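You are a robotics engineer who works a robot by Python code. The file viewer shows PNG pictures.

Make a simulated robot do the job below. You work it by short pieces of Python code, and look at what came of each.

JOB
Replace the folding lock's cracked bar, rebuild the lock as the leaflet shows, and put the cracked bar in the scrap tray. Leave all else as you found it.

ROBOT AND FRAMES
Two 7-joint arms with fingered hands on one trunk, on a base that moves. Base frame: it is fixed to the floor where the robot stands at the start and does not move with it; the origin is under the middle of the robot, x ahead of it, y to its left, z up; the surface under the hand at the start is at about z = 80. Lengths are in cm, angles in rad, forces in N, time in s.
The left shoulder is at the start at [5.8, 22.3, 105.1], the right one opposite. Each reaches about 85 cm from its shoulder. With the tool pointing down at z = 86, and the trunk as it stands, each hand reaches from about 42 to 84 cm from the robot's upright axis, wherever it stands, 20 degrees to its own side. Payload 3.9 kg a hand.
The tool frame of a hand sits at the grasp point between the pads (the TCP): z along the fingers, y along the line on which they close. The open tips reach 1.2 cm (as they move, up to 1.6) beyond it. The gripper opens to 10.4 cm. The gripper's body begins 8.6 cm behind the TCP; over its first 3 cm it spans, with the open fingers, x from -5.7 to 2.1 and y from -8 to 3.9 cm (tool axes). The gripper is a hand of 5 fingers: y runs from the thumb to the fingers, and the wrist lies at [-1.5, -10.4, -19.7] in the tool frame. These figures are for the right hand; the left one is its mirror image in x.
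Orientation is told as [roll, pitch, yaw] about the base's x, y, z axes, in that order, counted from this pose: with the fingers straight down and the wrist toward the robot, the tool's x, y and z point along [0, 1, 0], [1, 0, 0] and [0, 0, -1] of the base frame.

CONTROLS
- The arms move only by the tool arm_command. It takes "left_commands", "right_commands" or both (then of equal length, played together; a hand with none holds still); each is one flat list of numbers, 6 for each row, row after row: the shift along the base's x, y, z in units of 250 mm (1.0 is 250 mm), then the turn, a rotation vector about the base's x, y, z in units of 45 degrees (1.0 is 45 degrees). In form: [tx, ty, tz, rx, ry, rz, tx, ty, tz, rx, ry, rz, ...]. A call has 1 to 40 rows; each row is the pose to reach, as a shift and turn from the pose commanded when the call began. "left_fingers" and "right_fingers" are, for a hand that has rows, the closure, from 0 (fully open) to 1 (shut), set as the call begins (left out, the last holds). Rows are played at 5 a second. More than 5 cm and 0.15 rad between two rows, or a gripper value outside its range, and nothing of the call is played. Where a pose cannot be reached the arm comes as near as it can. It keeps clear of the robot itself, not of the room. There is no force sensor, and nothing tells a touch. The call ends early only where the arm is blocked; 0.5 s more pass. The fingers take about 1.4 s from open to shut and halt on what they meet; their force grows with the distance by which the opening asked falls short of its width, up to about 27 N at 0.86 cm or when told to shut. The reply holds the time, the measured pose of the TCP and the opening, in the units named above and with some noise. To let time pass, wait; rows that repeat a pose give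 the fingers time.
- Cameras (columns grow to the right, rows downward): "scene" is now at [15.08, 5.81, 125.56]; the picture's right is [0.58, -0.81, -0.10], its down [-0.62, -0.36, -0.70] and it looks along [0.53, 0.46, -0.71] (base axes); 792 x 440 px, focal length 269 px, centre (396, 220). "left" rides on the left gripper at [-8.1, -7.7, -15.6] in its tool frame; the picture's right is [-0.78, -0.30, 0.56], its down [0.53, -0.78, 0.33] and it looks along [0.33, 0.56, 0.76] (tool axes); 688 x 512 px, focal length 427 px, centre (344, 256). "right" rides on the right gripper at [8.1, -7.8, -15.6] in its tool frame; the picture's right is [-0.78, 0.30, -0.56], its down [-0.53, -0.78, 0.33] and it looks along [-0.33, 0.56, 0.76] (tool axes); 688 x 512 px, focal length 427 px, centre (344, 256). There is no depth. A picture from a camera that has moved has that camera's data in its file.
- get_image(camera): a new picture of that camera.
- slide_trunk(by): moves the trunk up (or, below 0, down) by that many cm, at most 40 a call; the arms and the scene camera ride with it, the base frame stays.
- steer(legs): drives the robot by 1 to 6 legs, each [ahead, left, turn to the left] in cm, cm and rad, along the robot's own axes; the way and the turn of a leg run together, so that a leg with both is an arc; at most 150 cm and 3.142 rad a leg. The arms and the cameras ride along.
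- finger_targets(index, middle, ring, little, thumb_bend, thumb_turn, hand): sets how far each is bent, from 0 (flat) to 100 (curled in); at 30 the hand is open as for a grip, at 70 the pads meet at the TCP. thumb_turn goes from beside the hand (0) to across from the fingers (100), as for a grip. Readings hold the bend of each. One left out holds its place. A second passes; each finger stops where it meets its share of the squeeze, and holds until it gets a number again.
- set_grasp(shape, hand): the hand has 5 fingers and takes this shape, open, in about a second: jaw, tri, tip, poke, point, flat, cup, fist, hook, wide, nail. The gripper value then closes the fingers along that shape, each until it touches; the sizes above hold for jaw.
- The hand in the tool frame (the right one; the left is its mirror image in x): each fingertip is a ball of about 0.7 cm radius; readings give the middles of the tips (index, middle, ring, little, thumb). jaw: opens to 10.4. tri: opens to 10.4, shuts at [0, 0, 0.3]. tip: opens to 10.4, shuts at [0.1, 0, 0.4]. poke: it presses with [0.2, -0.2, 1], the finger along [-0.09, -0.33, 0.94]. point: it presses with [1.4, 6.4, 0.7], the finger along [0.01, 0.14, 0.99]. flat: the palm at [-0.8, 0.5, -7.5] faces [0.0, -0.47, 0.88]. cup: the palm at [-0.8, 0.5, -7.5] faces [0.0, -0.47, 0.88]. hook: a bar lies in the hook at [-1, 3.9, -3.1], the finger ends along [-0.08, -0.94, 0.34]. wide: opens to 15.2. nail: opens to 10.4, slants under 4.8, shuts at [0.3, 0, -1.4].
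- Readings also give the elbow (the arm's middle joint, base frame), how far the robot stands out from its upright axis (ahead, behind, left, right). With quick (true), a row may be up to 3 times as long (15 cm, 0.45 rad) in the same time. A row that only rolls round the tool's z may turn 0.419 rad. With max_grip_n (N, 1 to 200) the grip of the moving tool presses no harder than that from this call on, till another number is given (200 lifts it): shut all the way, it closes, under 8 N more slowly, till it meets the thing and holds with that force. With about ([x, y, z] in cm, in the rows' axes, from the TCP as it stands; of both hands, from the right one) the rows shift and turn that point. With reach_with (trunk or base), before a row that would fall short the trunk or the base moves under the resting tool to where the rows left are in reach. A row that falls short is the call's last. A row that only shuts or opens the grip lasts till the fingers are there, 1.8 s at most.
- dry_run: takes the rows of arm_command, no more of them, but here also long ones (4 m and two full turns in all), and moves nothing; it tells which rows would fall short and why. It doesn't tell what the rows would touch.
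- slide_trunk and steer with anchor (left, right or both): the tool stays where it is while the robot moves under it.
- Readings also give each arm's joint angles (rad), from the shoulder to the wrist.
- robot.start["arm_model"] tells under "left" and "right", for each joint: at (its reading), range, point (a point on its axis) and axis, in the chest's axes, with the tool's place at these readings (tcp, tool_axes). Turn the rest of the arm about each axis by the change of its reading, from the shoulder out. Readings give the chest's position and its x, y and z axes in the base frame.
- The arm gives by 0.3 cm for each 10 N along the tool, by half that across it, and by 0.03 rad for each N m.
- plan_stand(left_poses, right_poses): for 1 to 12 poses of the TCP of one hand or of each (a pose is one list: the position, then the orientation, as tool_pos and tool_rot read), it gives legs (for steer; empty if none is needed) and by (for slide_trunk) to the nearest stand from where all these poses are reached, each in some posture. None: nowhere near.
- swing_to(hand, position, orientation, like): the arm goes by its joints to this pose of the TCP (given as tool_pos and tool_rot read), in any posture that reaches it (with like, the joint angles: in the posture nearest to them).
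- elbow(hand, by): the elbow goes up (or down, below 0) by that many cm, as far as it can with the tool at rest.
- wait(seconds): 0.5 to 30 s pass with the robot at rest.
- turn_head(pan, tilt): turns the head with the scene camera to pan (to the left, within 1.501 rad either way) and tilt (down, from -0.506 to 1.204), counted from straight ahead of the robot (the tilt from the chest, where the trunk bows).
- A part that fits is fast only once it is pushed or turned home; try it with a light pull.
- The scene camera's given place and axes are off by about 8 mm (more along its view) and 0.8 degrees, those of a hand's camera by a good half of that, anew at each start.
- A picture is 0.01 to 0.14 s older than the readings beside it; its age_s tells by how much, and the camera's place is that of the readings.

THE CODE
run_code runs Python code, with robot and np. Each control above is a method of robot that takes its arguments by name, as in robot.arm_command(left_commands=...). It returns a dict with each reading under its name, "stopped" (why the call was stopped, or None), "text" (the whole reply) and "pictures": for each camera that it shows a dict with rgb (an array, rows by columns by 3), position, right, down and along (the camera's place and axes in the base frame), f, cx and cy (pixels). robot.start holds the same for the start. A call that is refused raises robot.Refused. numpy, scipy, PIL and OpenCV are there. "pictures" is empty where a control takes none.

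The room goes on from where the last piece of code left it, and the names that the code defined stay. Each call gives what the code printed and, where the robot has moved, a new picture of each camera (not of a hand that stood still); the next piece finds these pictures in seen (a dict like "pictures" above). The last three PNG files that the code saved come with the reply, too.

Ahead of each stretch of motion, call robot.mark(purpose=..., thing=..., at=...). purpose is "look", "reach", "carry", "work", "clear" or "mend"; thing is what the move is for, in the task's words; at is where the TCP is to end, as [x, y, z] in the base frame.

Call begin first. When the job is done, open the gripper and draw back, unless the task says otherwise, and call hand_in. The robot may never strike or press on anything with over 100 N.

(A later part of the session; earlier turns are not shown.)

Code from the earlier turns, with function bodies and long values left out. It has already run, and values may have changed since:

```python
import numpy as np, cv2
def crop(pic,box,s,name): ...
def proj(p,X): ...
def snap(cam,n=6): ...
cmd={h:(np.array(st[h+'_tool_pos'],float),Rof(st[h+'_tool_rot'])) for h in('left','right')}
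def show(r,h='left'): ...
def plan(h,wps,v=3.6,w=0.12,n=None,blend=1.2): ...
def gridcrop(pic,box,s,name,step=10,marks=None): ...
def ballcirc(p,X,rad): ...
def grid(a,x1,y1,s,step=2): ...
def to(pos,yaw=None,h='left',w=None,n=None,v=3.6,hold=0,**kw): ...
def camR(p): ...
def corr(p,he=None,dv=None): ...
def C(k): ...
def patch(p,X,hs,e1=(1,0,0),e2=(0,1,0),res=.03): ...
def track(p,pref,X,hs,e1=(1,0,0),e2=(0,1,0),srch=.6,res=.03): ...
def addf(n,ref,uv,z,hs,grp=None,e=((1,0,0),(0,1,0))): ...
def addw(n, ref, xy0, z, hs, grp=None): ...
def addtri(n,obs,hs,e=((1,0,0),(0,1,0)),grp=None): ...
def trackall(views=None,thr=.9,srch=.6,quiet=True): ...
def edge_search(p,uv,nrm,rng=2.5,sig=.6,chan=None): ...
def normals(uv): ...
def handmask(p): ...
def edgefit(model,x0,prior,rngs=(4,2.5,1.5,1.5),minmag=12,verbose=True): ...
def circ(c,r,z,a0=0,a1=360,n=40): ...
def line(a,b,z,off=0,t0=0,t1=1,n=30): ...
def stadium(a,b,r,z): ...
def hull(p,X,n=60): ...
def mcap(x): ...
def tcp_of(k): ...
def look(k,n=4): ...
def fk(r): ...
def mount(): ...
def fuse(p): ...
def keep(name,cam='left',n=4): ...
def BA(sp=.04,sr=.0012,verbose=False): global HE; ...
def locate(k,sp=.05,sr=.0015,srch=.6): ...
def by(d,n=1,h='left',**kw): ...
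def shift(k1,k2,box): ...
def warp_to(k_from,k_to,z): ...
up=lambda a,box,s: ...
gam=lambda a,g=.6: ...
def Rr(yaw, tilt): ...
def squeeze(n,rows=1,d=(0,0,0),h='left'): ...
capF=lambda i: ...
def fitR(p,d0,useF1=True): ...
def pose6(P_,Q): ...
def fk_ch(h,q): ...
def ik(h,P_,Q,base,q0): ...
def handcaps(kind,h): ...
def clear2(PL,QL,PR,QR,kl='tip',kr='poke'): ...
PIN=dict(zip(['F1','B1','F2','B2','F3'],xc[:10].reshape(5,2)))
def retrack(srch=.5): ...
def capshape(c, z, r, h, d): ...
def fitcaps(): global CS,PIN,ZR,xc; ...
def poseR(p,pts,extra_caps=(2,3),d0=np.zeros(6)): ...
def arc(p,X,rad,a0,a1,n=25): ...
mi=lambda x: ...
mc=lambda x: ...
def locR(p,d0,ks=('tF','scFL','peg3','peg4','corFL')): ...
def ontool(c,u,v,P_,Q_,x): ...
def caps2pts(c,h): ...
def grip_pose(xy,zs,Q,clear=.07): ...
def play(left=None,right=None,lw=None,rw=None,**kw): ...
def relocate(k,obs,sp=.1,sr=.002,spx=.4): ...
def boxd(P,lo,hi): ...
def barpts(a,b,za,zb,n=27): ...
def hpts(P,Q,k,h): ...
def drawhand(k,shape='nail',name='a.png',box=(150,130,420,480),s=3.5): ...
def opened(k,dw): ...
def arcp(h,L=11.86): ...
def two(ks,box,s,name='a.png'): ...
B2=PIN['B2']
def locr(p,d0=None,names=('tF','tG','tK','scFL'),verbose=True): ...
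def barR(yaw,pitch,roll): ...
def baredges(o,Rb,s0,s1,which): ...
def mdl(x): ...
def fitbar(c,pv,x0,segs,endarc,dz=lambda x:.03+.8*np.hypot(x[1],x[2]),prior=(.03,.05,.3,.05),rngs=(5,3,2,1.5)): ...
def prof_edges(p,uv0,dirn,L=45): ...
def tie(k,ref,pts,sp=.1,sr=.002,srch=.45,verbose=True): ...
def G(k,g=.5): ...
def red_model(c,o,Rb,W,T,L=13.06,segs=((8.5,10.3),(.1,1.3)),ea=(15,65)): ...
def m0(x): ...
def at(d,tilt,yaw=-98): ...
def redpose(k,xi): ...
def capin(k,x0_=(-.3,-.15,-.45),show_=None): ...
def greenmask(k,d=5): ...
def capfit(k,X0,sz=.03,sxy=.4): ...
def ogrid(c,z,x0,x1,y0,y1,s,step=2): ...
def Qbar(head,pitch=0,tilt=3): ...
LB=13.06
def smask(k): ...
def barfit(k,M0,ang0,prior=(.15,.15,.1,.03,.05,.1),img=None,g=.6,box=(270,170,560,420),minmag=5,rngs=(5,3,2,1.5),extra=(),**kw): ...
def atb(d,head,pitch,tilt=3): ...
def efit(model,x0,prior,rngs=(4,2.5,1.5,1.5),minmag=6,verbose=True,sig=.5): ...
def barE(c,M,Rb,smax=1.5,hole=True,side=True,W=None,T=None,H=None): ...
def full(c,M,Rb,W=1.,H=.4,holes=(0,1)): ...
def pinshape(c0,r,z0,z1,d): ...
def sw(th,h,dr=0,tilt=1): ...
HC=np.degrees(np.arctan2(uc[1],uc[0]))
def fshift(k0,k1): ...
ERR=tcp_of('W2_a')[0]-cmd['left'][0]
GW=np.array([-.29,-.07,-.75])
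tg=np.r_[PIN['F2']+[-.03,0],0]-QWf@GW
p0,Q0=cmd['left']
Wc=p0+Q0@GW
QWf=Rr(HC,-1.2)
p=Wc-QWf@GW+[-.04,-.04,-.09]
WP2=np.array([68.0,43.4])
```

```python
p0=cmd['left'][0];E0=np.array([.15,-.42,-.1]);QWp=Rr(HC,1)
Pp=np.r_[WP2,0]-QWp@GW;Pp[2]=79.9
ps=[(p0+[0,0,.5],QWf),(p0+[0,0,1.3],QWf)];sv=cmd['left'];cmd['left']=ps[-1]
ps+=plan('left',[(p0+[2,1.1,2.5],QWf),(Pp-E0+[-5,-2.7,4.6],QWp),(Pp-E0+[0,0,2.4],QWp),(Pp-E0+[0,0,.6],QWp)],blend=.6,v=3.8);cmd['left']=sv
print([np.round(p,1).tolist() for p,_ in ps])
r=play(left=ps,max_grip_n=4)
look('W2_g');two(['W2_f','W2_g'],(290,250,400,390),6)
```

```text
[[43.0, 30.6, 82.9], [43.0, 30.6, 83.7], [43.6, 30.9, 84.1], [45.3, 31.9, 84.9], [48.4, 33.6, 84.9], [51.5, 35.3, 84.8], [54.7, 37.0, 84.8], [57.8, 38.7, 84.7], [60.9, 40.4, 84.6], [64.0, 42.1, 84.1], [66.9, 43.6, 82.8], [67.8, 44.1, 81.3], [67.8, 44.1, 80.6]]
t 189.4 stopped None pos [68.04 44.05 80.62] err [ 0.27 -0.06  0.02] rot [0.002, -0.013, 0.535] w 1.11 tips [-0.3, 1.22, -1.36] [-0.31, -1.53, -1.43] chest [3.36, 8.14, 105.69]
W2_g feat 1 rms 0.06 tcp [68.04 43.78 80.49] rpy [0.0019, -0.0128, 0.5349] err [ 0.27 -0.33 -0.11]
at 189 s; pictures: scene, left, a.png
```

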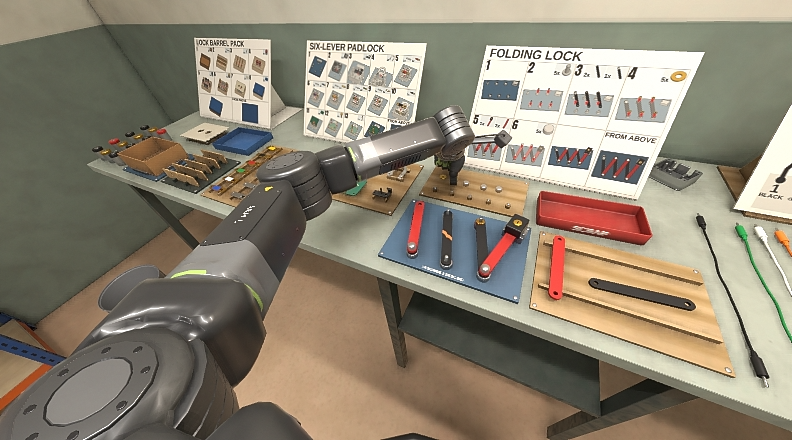

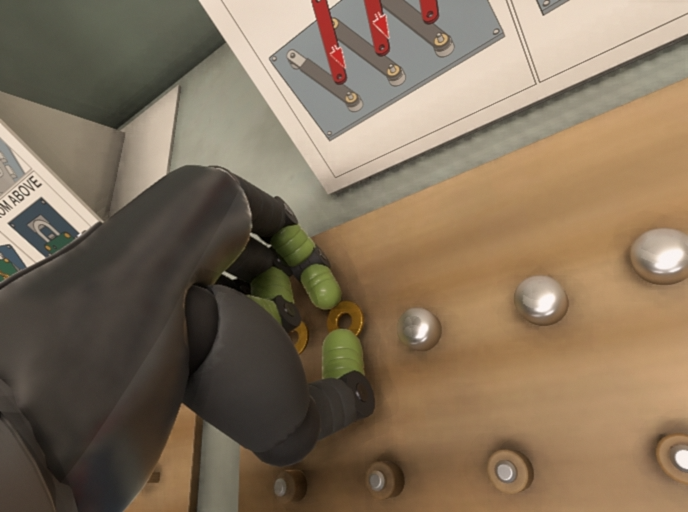

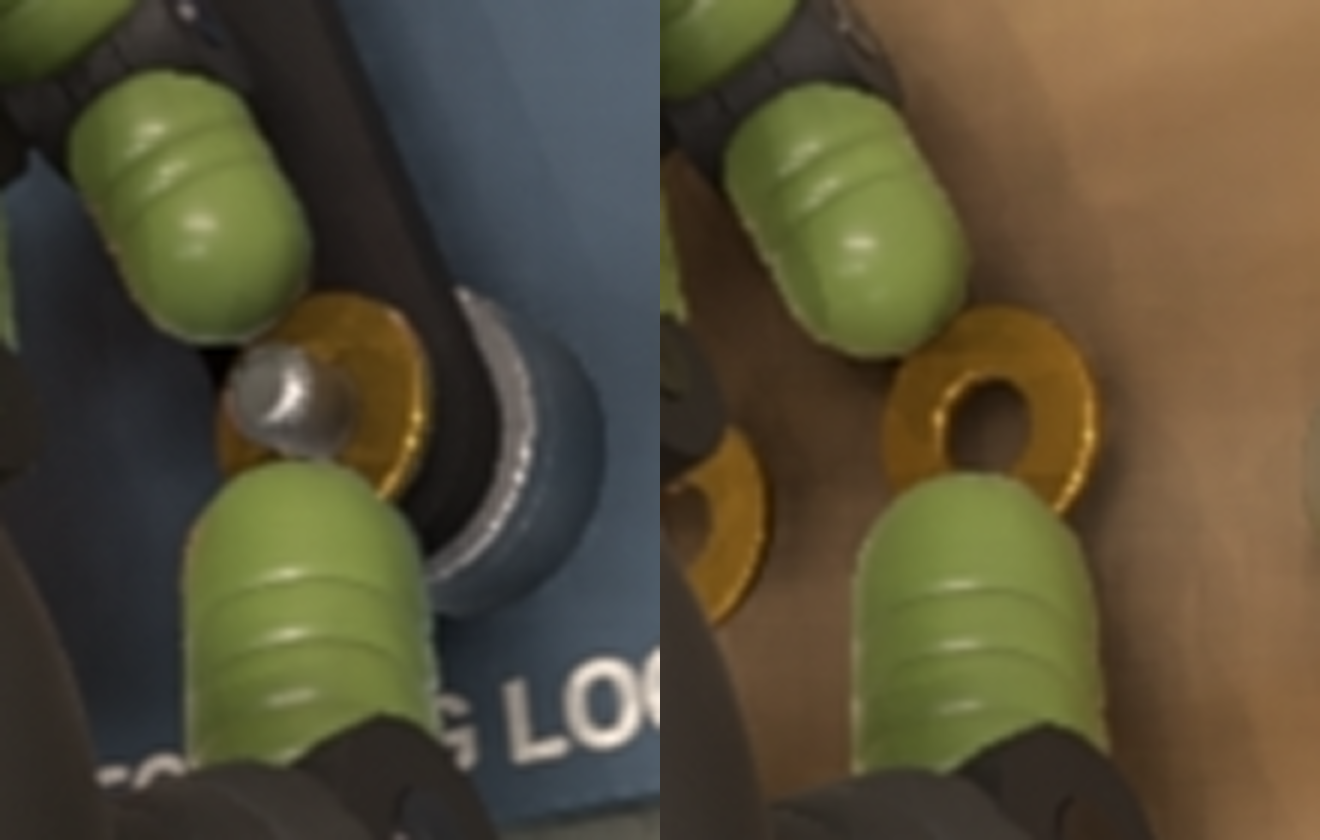

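```python
r=by([0,0,-.62],n=3)
robot.mark(purpose='clear',thing='brass washer of the front middle joint',at=[float(x) for x in cmd['left'][0]+[0,0,3]])
r=play(left=[cmd['left']]*2,lw=2.6)
look('W2_h');two(['W2_g','W2_h'],(290,250,400,390),6,'b.png')
MC=(PIN['F2']+PIN['B1'])/2;QC=Qbar(HC,0,1);GBn=np.array([-.27,-.07,-.93])
PCb=np.r_[MC,82.26]-QC@GBn;E0=np.array([-.05,-.2,-.12]);p0=cmd['left'][0]
robot.mark(purpose='reach',thing='cracked bar',at=[float(x) for x in PCb])
ps=plan('left',[(p0+[0,0,2.8],QWp),(p0+[-4,-2,5.3],Rr(15,1)),(PCb-E0+[1.5,.8,3.8],Rr(-55,1)),(PCb-E0+[0,0,3.2],QC),(PCb-E0+[0,0,1.6],QC)],blend=.6,v=3.9,w=.138)
print([np.round(p,1).tolist() for p,_ in ps])
r=play(left=ps)
look('C_a')
c=G('C_a',.7);mk=[(proj(c,stadium(PIN['F2'],PIN['B1'],1,82.51)),(0,255,255)),(proj(c,circ(PIN['F2'],1.2,80.78)),(255,255,0)),(proj(c,circ(PIN['F2'],.2,83.65)),(0,255,0)),(proj(c,circ(B2,.2,83.65)),(0,255,0))]
gridcrop(c,(260,160,560,420),4,'a.png',step=20,marks=mk);
```

```text
t 190.5 stopped None pos [67.68 43.96 79.96] err [-0.09 -0.15 -0.02] rot [0.002, -0.013, 0.535] w 1.12 tips [-0.29, 1.15, -1.28] [-0.32, -1.41, -1.49] chest [3.34, 8.13, 105.69]
t 192.2 stopped None pos [67.61 43.97 79.91] err [-0.16 -0.14 -0.07] rot [0.002, -0.013, 0.535] w 2.57 tips [-0.25, 1.91, -1.37] [-0.25, -2.01, -1.51] chest [3.36, 8.14, 105.69]
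W2_h feat 1 rms 0.08 tcp [67.81 43.74 79.89] rpy [0.0018, -0.0125, 0.5349] err [ 0.04 -0.38 -0.09]
[[67.8, 44.1, 80.8], [67.6, 44.0, 82.8], [65.7, 43.1, 84.1], [63.7, 42.1, 85.2], [62.2, 41.2, 85.3], [60.8, 40.4, 85.3], [59.3, 39.5, 85.3], [57.8, 38.7, 85.3], [56.3, 37.9, 85.3], [54.8, 37.0, 85.3], [53.4, 36.2, 85.3], [51.9, 35.3, 85.3], [50.2, 34.4, 85.1], [49.1, 33.8, 83.8], [49.1, 33.8, 83.1]]
t 195.8 stopped None pos [49.03 33.68 82.93] err [-0.06 -0.1  -0.12] rot [0.001, -0.012, -1.032] w 2.59 tips [-0.22, 2.03, -1.38] [-0.13, -2.15, -1.54] chest [3.38, 8.17, 105.87]
C_a feat 5 rms 0.08 tcp [48.9  33.68 82.92] rpy [0.0022, -0.0123, -1.0323] err [-0.18 -0.1  -0.13]
at 196 s; pictures: scene, left, b.png, a.png
```

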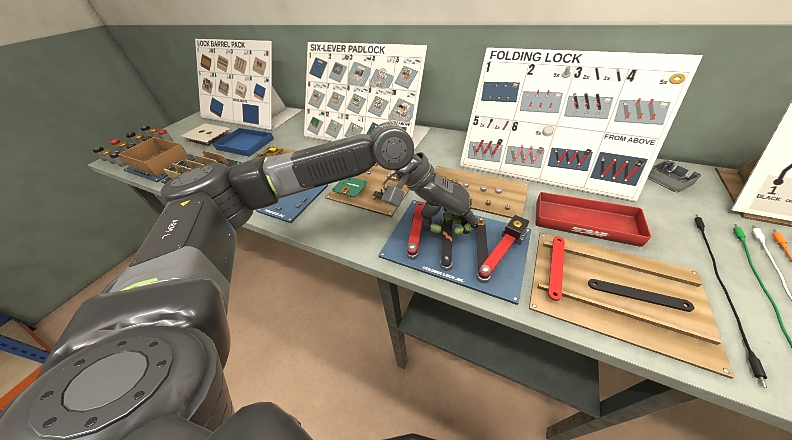

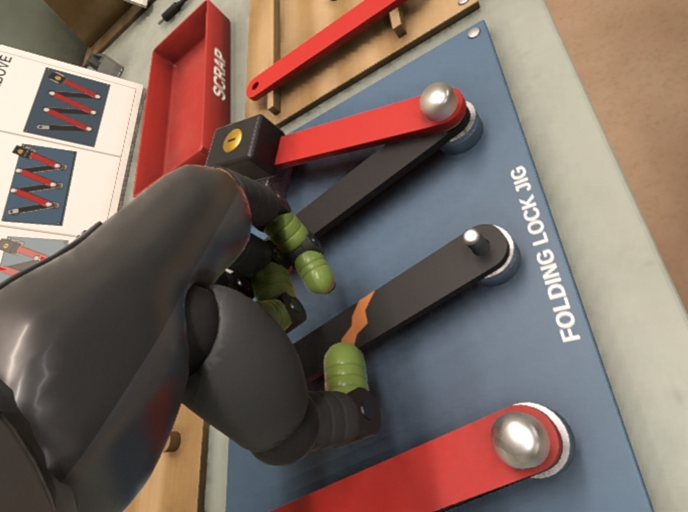

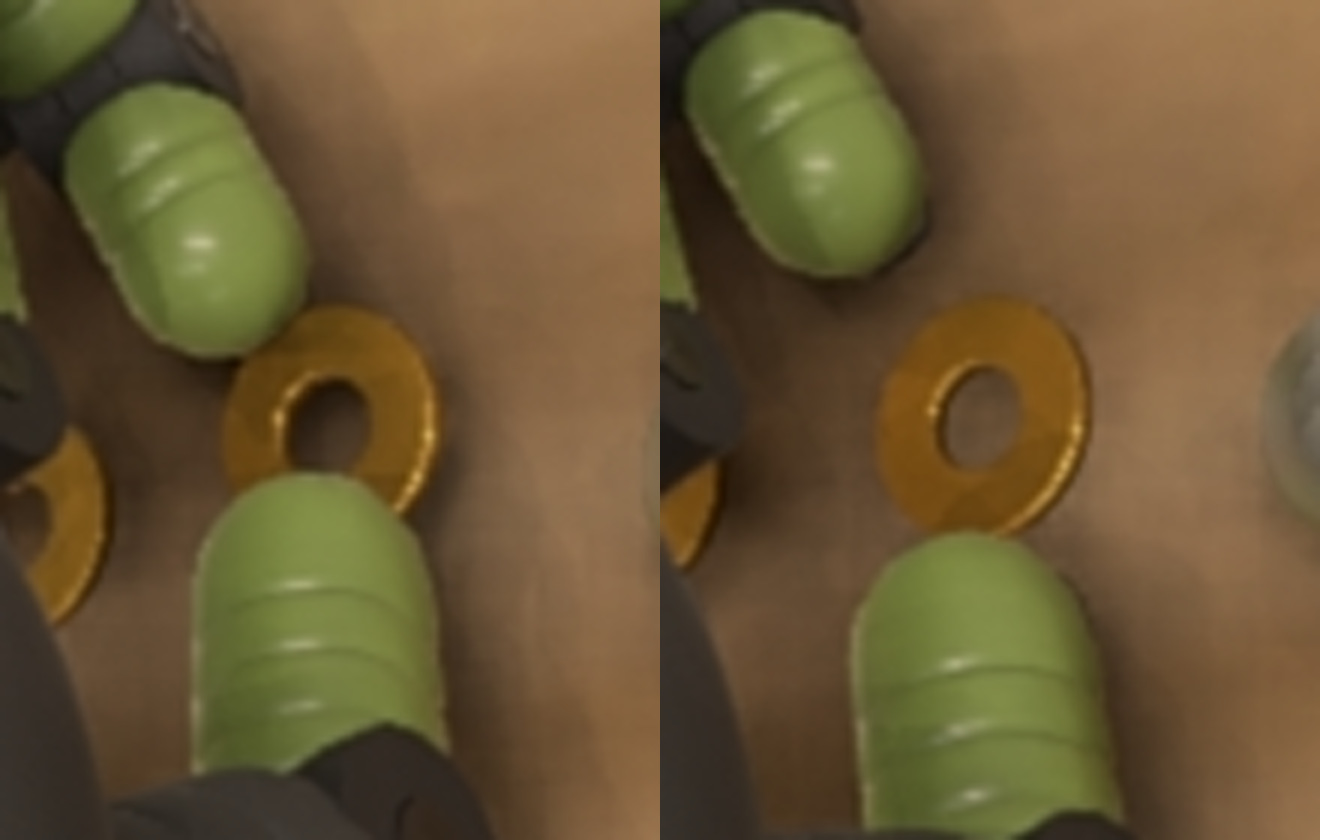

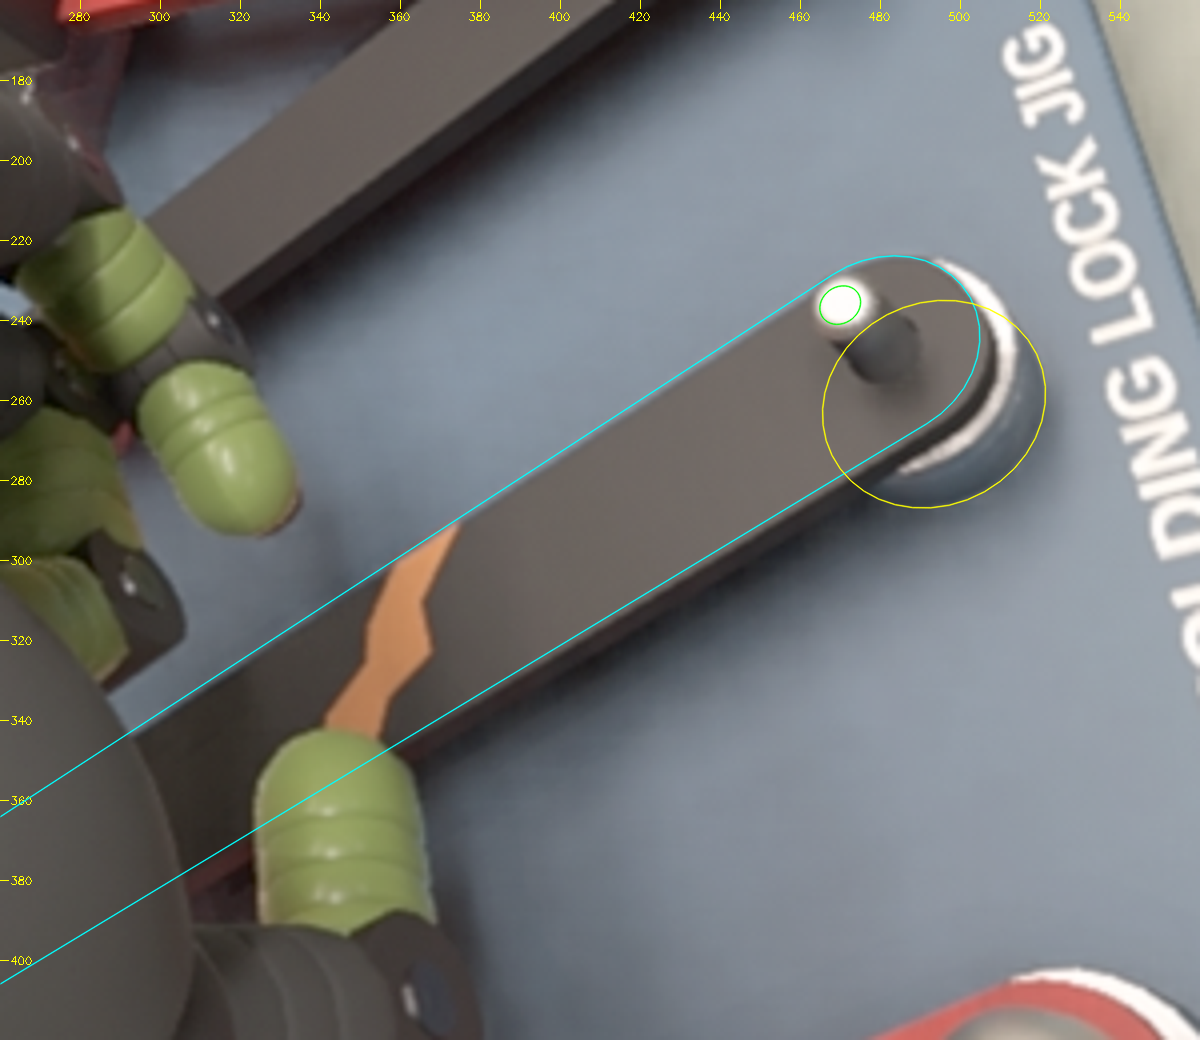

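```python
GBn=np.array([-.28,-.1,-.93]);PCb=np.r_[MC,82.26]-QC@GBn
ERR=tcp_of('C_a')[0]-cmd['left'][0]
r=to(PCb-ERR,n=3)
look('C_b')
def barfit(k,M0,ang0,prior=(.2,.2,.1,.03,.03,.1),img=None,g=.8,box=(270,170,560,420),minmag=4,rngs=(5,3,2,1.5),extra=(),verbose=True,**kw):
    c=G(k,g);c['_hm']=smask(k)
    x=efit(lambda x:barE(c,x[:3],barR(*x[3:]),**kw),np.r_[M0,ang0],prior,rngs=rngs,minmag=minmag,verbose=verbose)
    P_,Q_=tcp_of(k);Rb=barR(*x[3:])
    print('  mid',x[:3],'head,pitch,roll',np.degrees(x[3:]),'in tool',Q_.T@(x[:3]-P_),'axis in tool',np.round(np.degrees(Q_.T@Rb[:,0])[1:],2))
    if img:gridcrop(c,box,4,img,step=50,marks=[(m[1],(0,255,0)) for m in barE(c,x[:3],Rb,**kw)]+list(extra))
    return x
xb=barfit('C_b',np.r_[MC,82.26],[np.radians(HC),0,0],prior=(.2,.2,.01,.03,.001,.001),img='a.png',hole=False,W=1.0)
```

```text
t 196.7 stopped None pos [49.18 33.38 81.27] err [-0.06 -0.28 -0.2 ] rot [0.003, -0.011, -1.03] w 2.59 tips [-0.22, 2.03, -1.38] [-0.13, -2.15, -1.54] chest [3.39, 8.17, 105.87]
C_b feat 5 rms 0.06 tcp [49.12 33.51 81.28] rpy [0.0021, -0.0113, -1.0312] err [-0.12 -0.15 -0.19]
fit [48.691, 33.563, 82.263, 0.541, -0.0, -0.0] sd [0.006, 0.007, 0.01, 0.001, 0.001, 0.001] n 104 mad 0.22
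  mid [48.69 33.56 82.26] head,pitch,roll [30.99 -0.   -0.02] in tool [-0.34 -0.26 -0.99] axis in tool [-0.08  0.12]
at 197 s; pictures: scene, left, a.png
```

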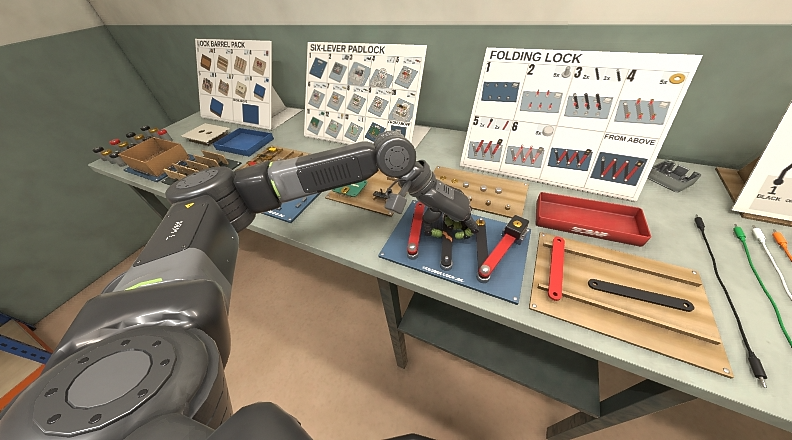

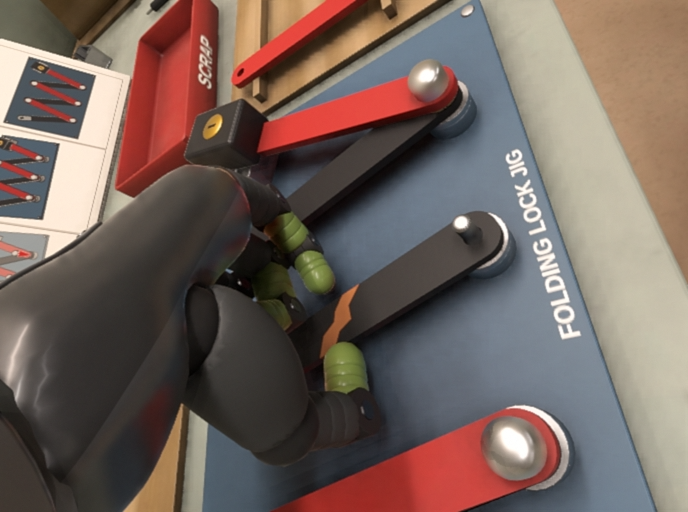

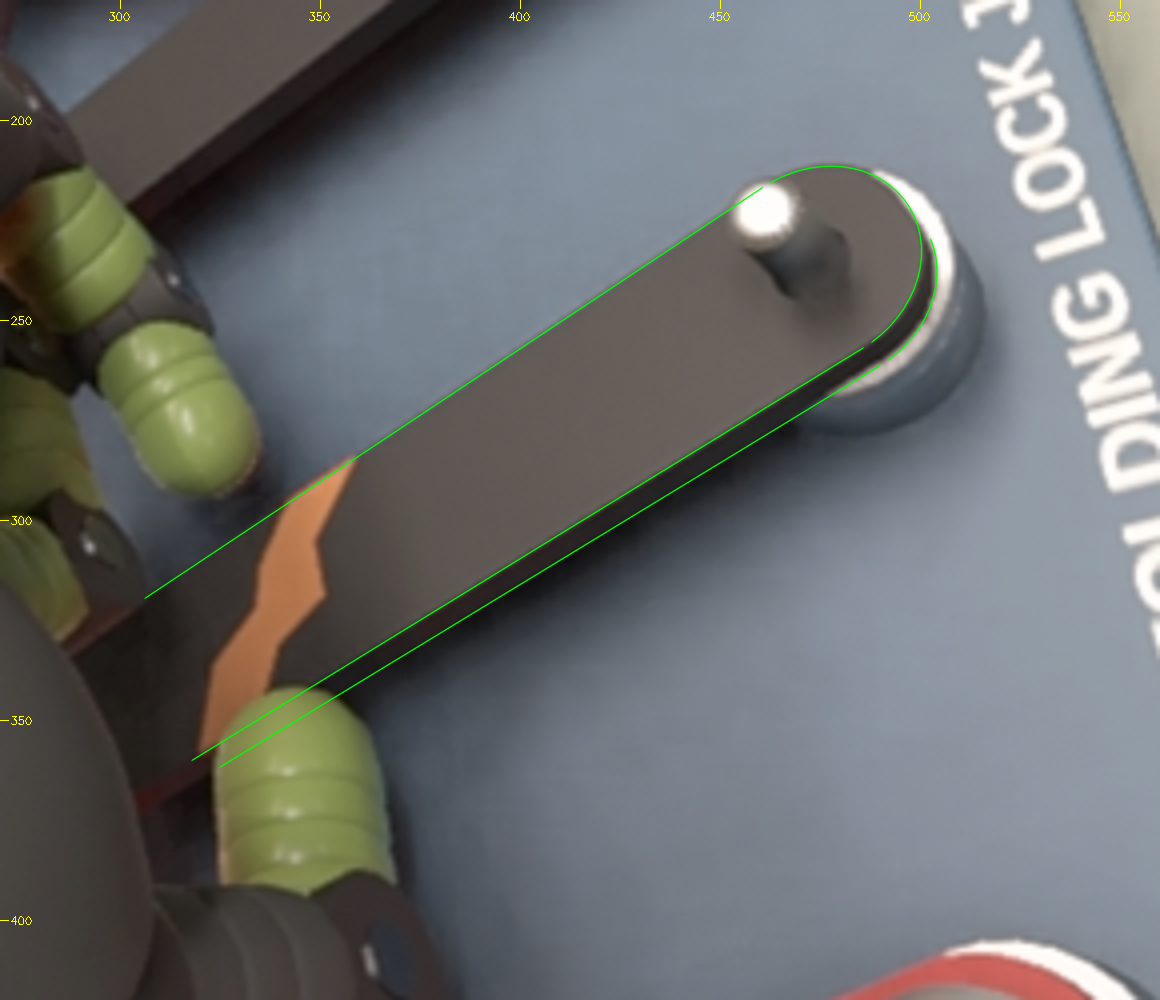

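```python
p=cmd['left'][0]+QC@np.array([-.06,-.15,-.06])
r=play(left=[(p,QC)]*7,lw=0,max_grip_n=6)
look('C_c')
xb=barfit('C_c',xb[:3],[np.radians(HC),0,0],prior=(.2,.2,.05,.03,.005,.1),img='a.png',hole=False,W=1.0)
```

```text
t 198.5 stopped None pos [49.01 33.64 81.45] err [-0.1  -0.12 -0.07] rot [0.001, -0.012, -1.03] w 1.49 tips [-0.35, 1.36, -1.33] [-0.28, -1.67, -1.4] chest [3.34, 8.16, 105.87]
C_c feat 5 rms 0.08 tcp [48.93 33.55 81.46] rpy [0.0025, -0.0131, -1.0315] err [-0.18 -0.21 -0.06]
fit [48.686, 33.456, 82.22, 0.544, 0.003, -0.024] sd [0.014, 0.021, 0.042, 0.003, 0.005, 0.008] n 96 mad 0.15
  mid [48.69 33.46 82.22] head,pitch,roll [31.15  0.15 -1.35] in tool [-0.26 -0.03 -0.76] axis in tool [-0.25 -0.01]
at 199 s; pictures: scene, left, a.png
```

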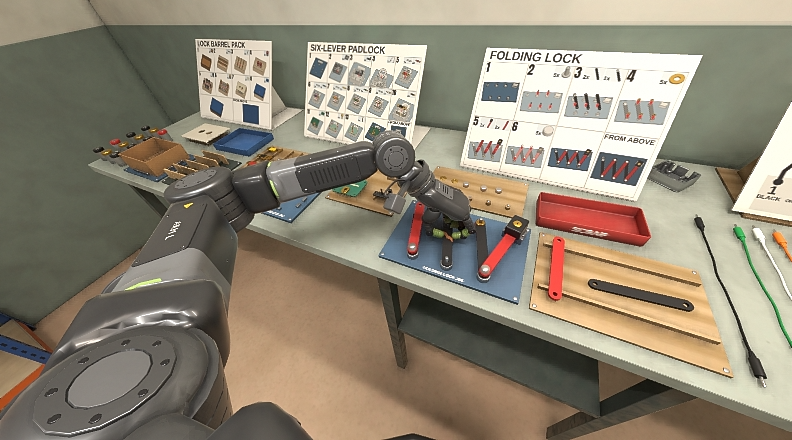

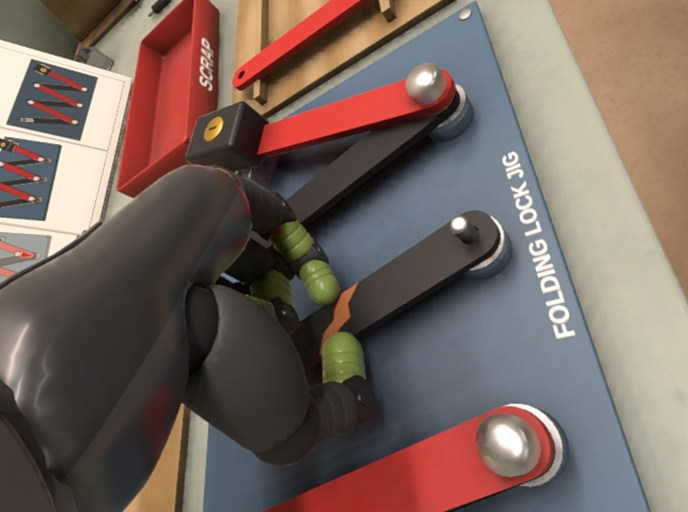

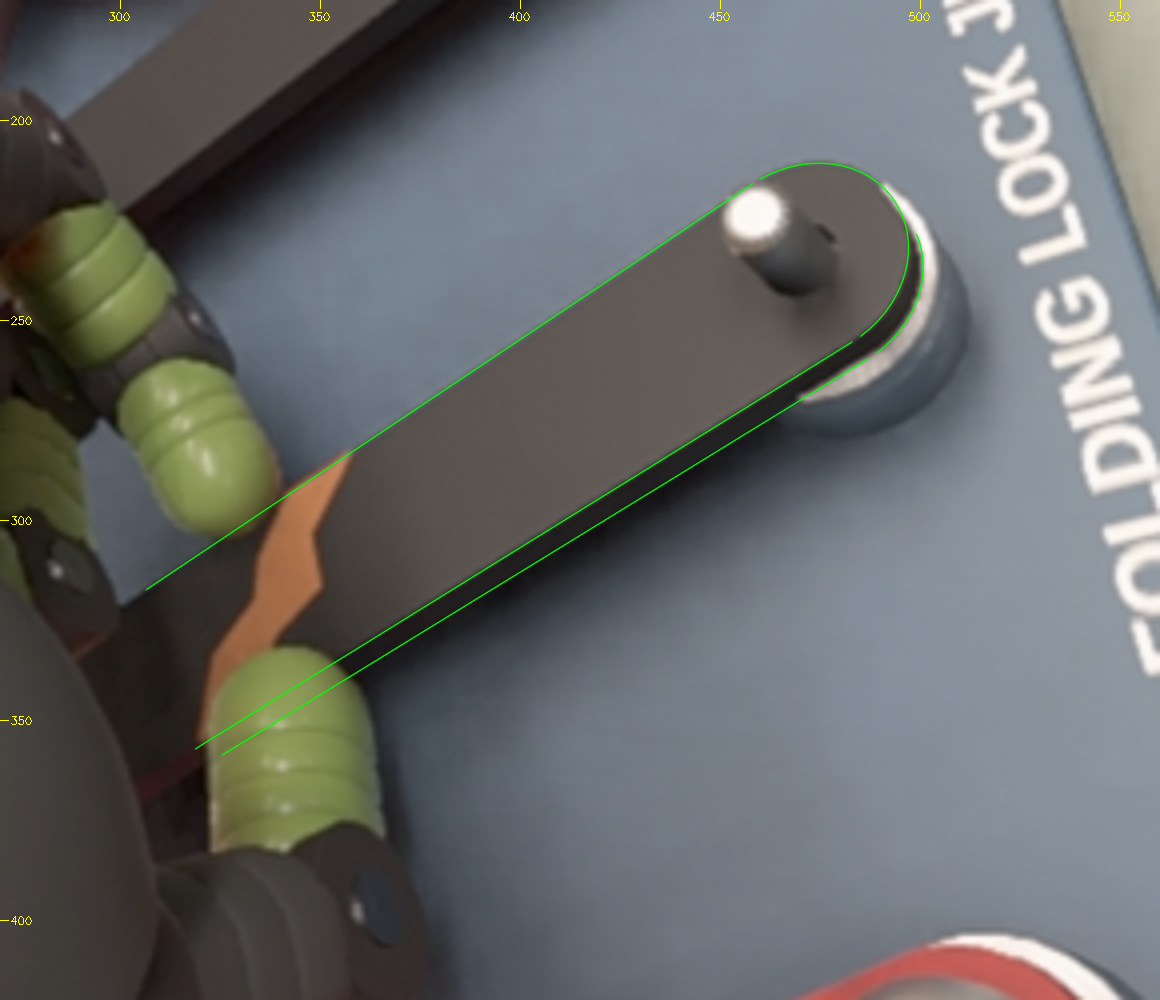

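```python
robot.mark(purpose='carry',thing='cracked bar',at=[69.0,8.0,81.0])
p=cmd['left'][0]+QC@np.array([.03,-.07,0])
r=play(left=[(p+[0,0,h],QC) for h in(.15,.5,.9)])
look('C_d')
xb=barfit('C_d',xb[:3]+[0,.05,.8],[np.radians(HC),0,0],prior=(.2,.2,.08,.03,.03,.1),img='a.png',hole=False,W=1.0,extra=[(proj(C('C_d'),circ(PIN['F2'],.2,83.65)),(255,0,0))])
ps=snap('scene',4);crop(ps,(400,180,500,290),8,'s1.png')
```

```text
t 199.7 stopped None pos [49.01 33.74 82.23] err [-0.09 -0.09 -0.19] rot [0.002, -0.014, -1.03] w 1.49 tips [-0.35, 1.36, -1.33] [-0.22, -1.69, -1.5] chest [3.39, 8.18, 105.87]
C_d feat 5 rms 0.06 tcp [48.88 33.62 82.16] rpy [0.0024, -0.0134, -1.0307] err [-0.23 -0.22 -0.26]
fit [48.69, 33.502, 82.997, 0.526, 0.05, 0.284] sd [0.024, 0.034, 0.075, 0.009, 0.015, 0.011] n 73 mad 0.13
  mid [48.69 33.5  83.  ] head,pitch,roll [30.11  2.85 16.3 ] in tool [-0.22  0.01 -0.84] axis in tool [ 0.87 -2.7 ]
at 200 s; pictures: scene, left, a.png, s1.png
```

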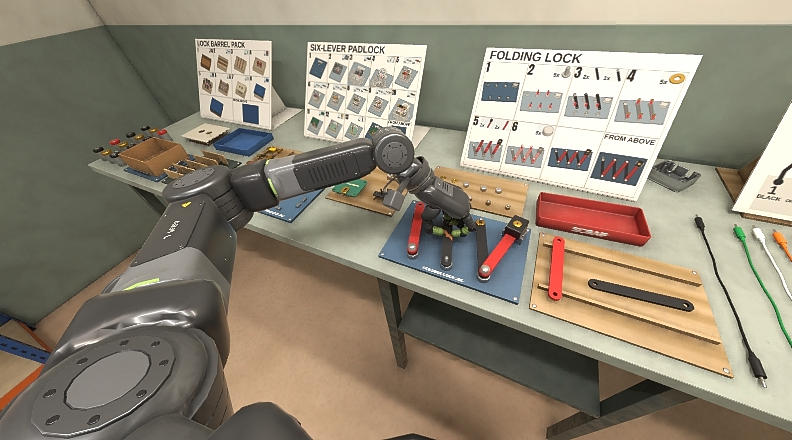

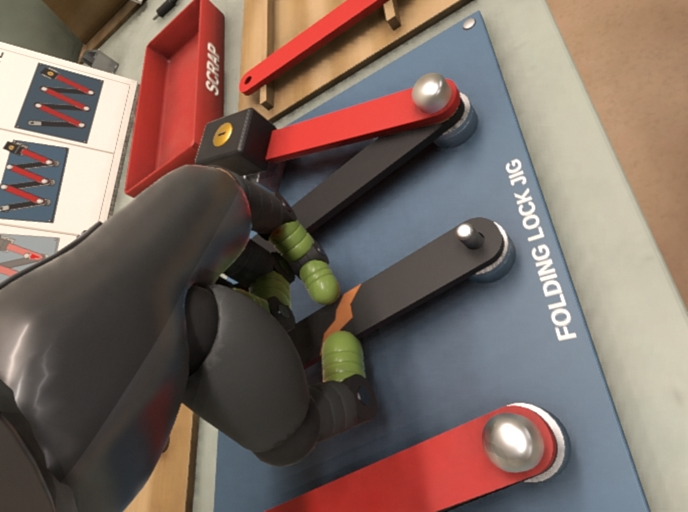

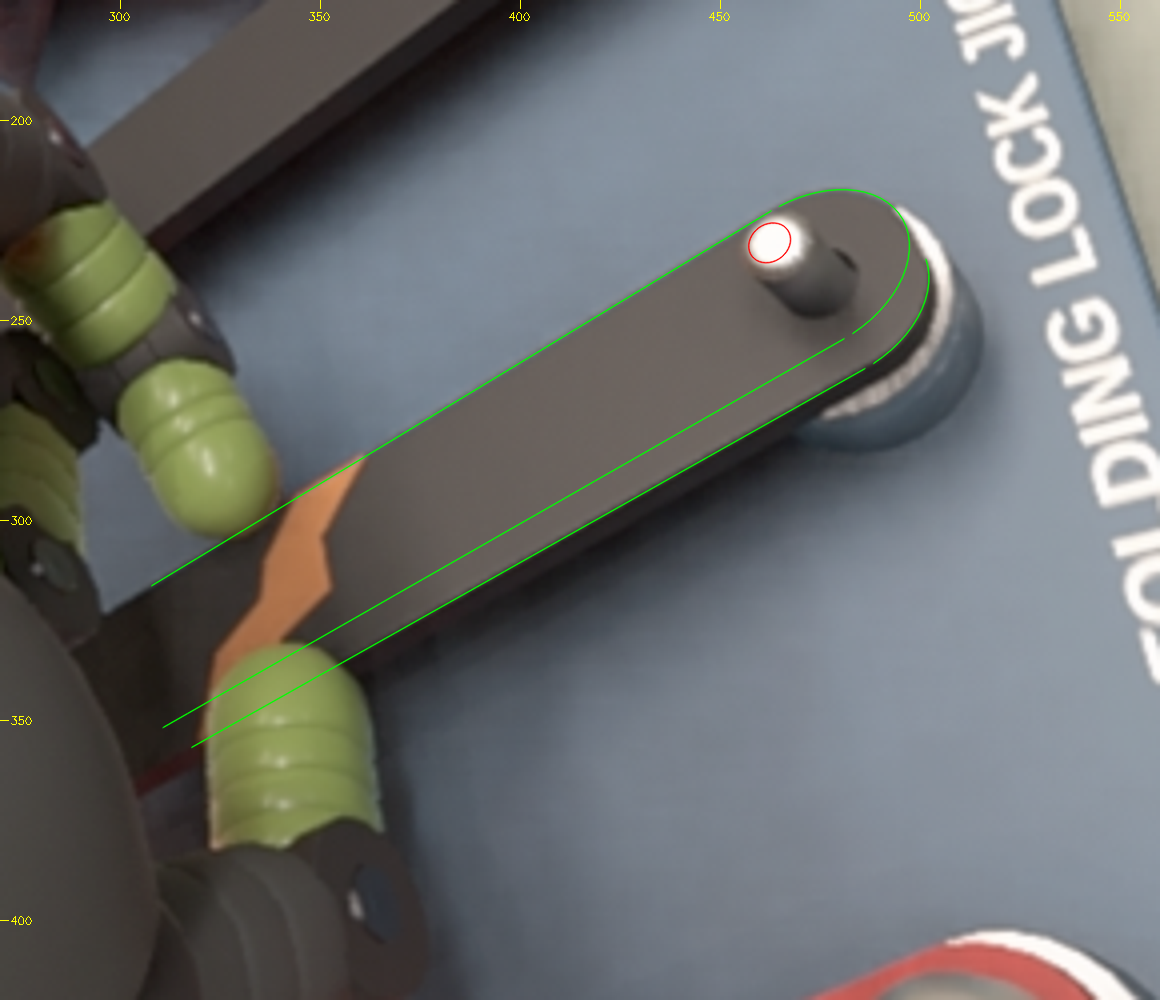

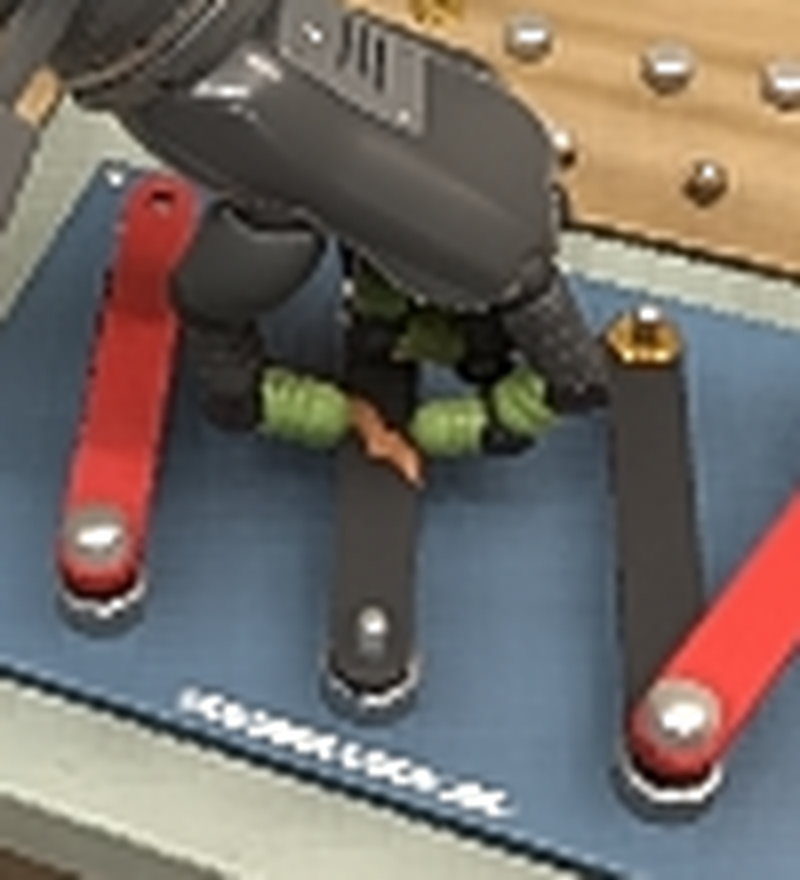

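```python
xb=barfit('C_d',[48.69,33.5,82.85],[np.radians(HC),.07,0],prior=(.1,.1,.1,.01,.04,.05),img='a.png',hole=False,W=1.0,rngs=(3.5,2.5,2,1.5))
Rb=barR(*xb[3:]);print('F end',xb[:3]-Rb[:,0]*LB/2,'B end',xb[:3]+Rb[:,0]*LB/2)
two(['C_c','C_d'],(270,180,530,400),3.2,'b.png')
```

```text
fit [48.655, 33.501, 82.776, 0.545, 0.082, -0.023] sd [0.022, 0.029, 0.065, 0.006, 0.01, 0.009] n 99 mad 0.12
  mid [48.66 33.5  82.78] head,pitch,roll [31.21  4.67 -1.33] in tool [-0.25 -0.01 -0.62] axis in tool [-0.21 -4.53]
F end [43.09 30.13 82.24] B end [54.22 36.87 83.31]
at 200 s; pictures: a.png, b.png
```

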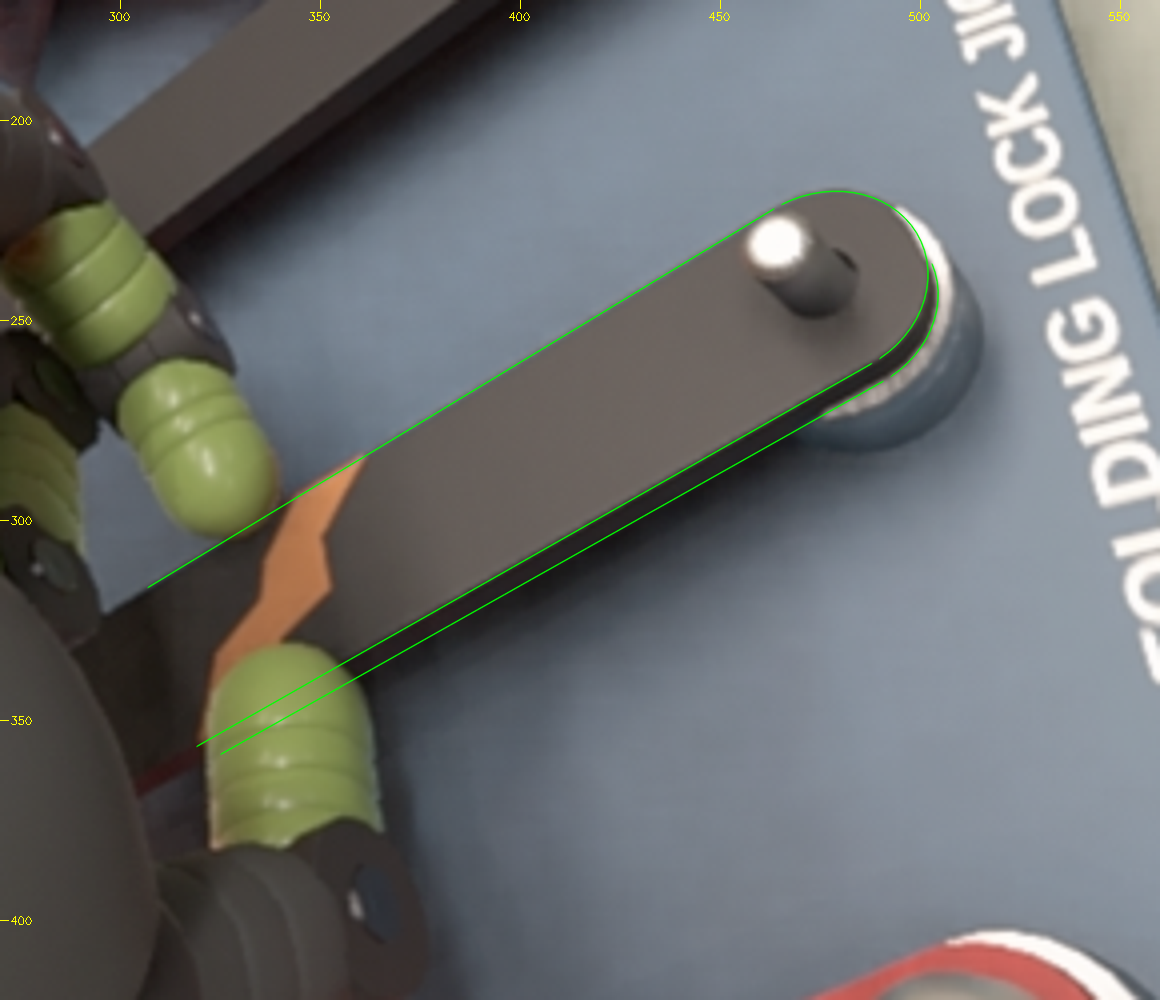

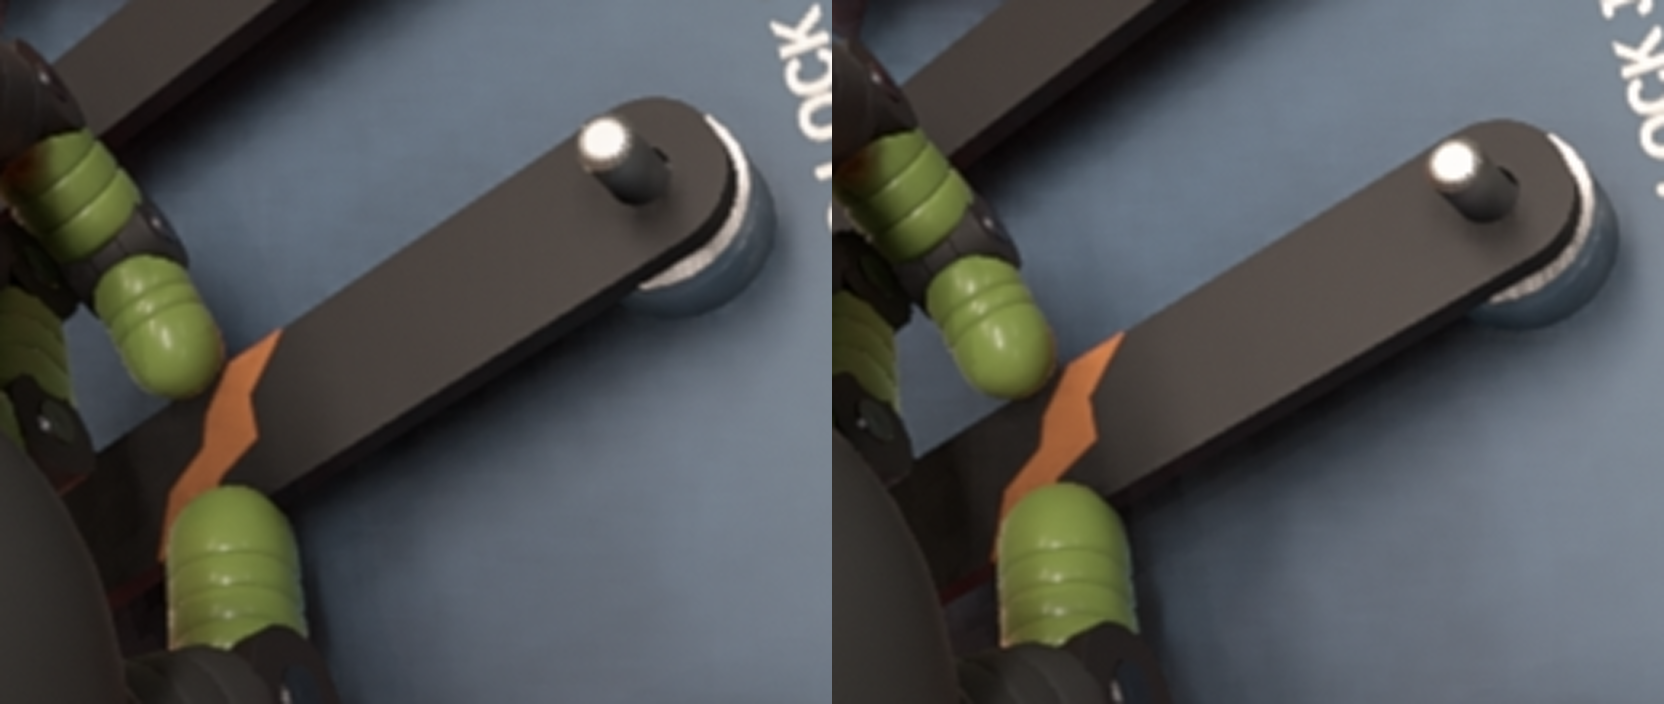

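```python
robot.mark(purpose='mend',thing='cracked bar: set down and grip deeper',at=[48.95,33.6,80.95])
p=cmd['left'][0].copy()
r=play(left=[(p+[0,0,h],QC) for h in(-.25,-.55,-.72)])
r=play(left=[(p+[0,0,h],QC) for h in(-.72,-.72,-1.1,-1.36)],lw=2.45)
look('C_e')
xb=barfit('C_e',np.r_[MC,82.26],[np.radians(HC),0,0],prior=(.2,.2,.01,.03,.001,.001),img='a.png',hole=False,W=1.0)
ps=snap('scene',4);crop(ps,(400,180,500,290),8,'s1.png')
```

```text
t 200.6 stopped None pos [48.93 33.78 81.56] err [-0.17 -0.05 -0.14] rot [0.002, -0.014, -1.03] w 1.5 tips [-0.35, 1.36, -1.33] [-0.22, -1.69, -1.5] chest [3.36, 8.16, 105.87]
t 202.5 stopped None pos [49.   33.97 80.79] err [-0.1   0.14 -0.27] rot [0.002, -0.011, -1.031] w 2.46 tips [-0.12, 2.05, -1.25] [-0.18, -1.97, -1.52] chest [3.32, 8.1, 105.81]
C_e feat 5 rms 0.07 tcp [49.01 33.81 80.89] rpy [0.0024, -0.012, -1.0314] err [-0.1  -0.03 -0.17]
fit [48.643, 33.508, 82.262, 0.541, -0.0, -0.0] sd [0.006, 0.007, 0.01, 0.001, 0.001, 0.001] n 108 mad 0.24
  mid [48.64 33.51 82.26] head,pitch,roll [31.01 -0.   -0.02] in tool [-0.46  0.09 -1.37] axis in tool [-0.1   0.13]
at 203 s; pictures: scene, left, a.png, s1.png
```

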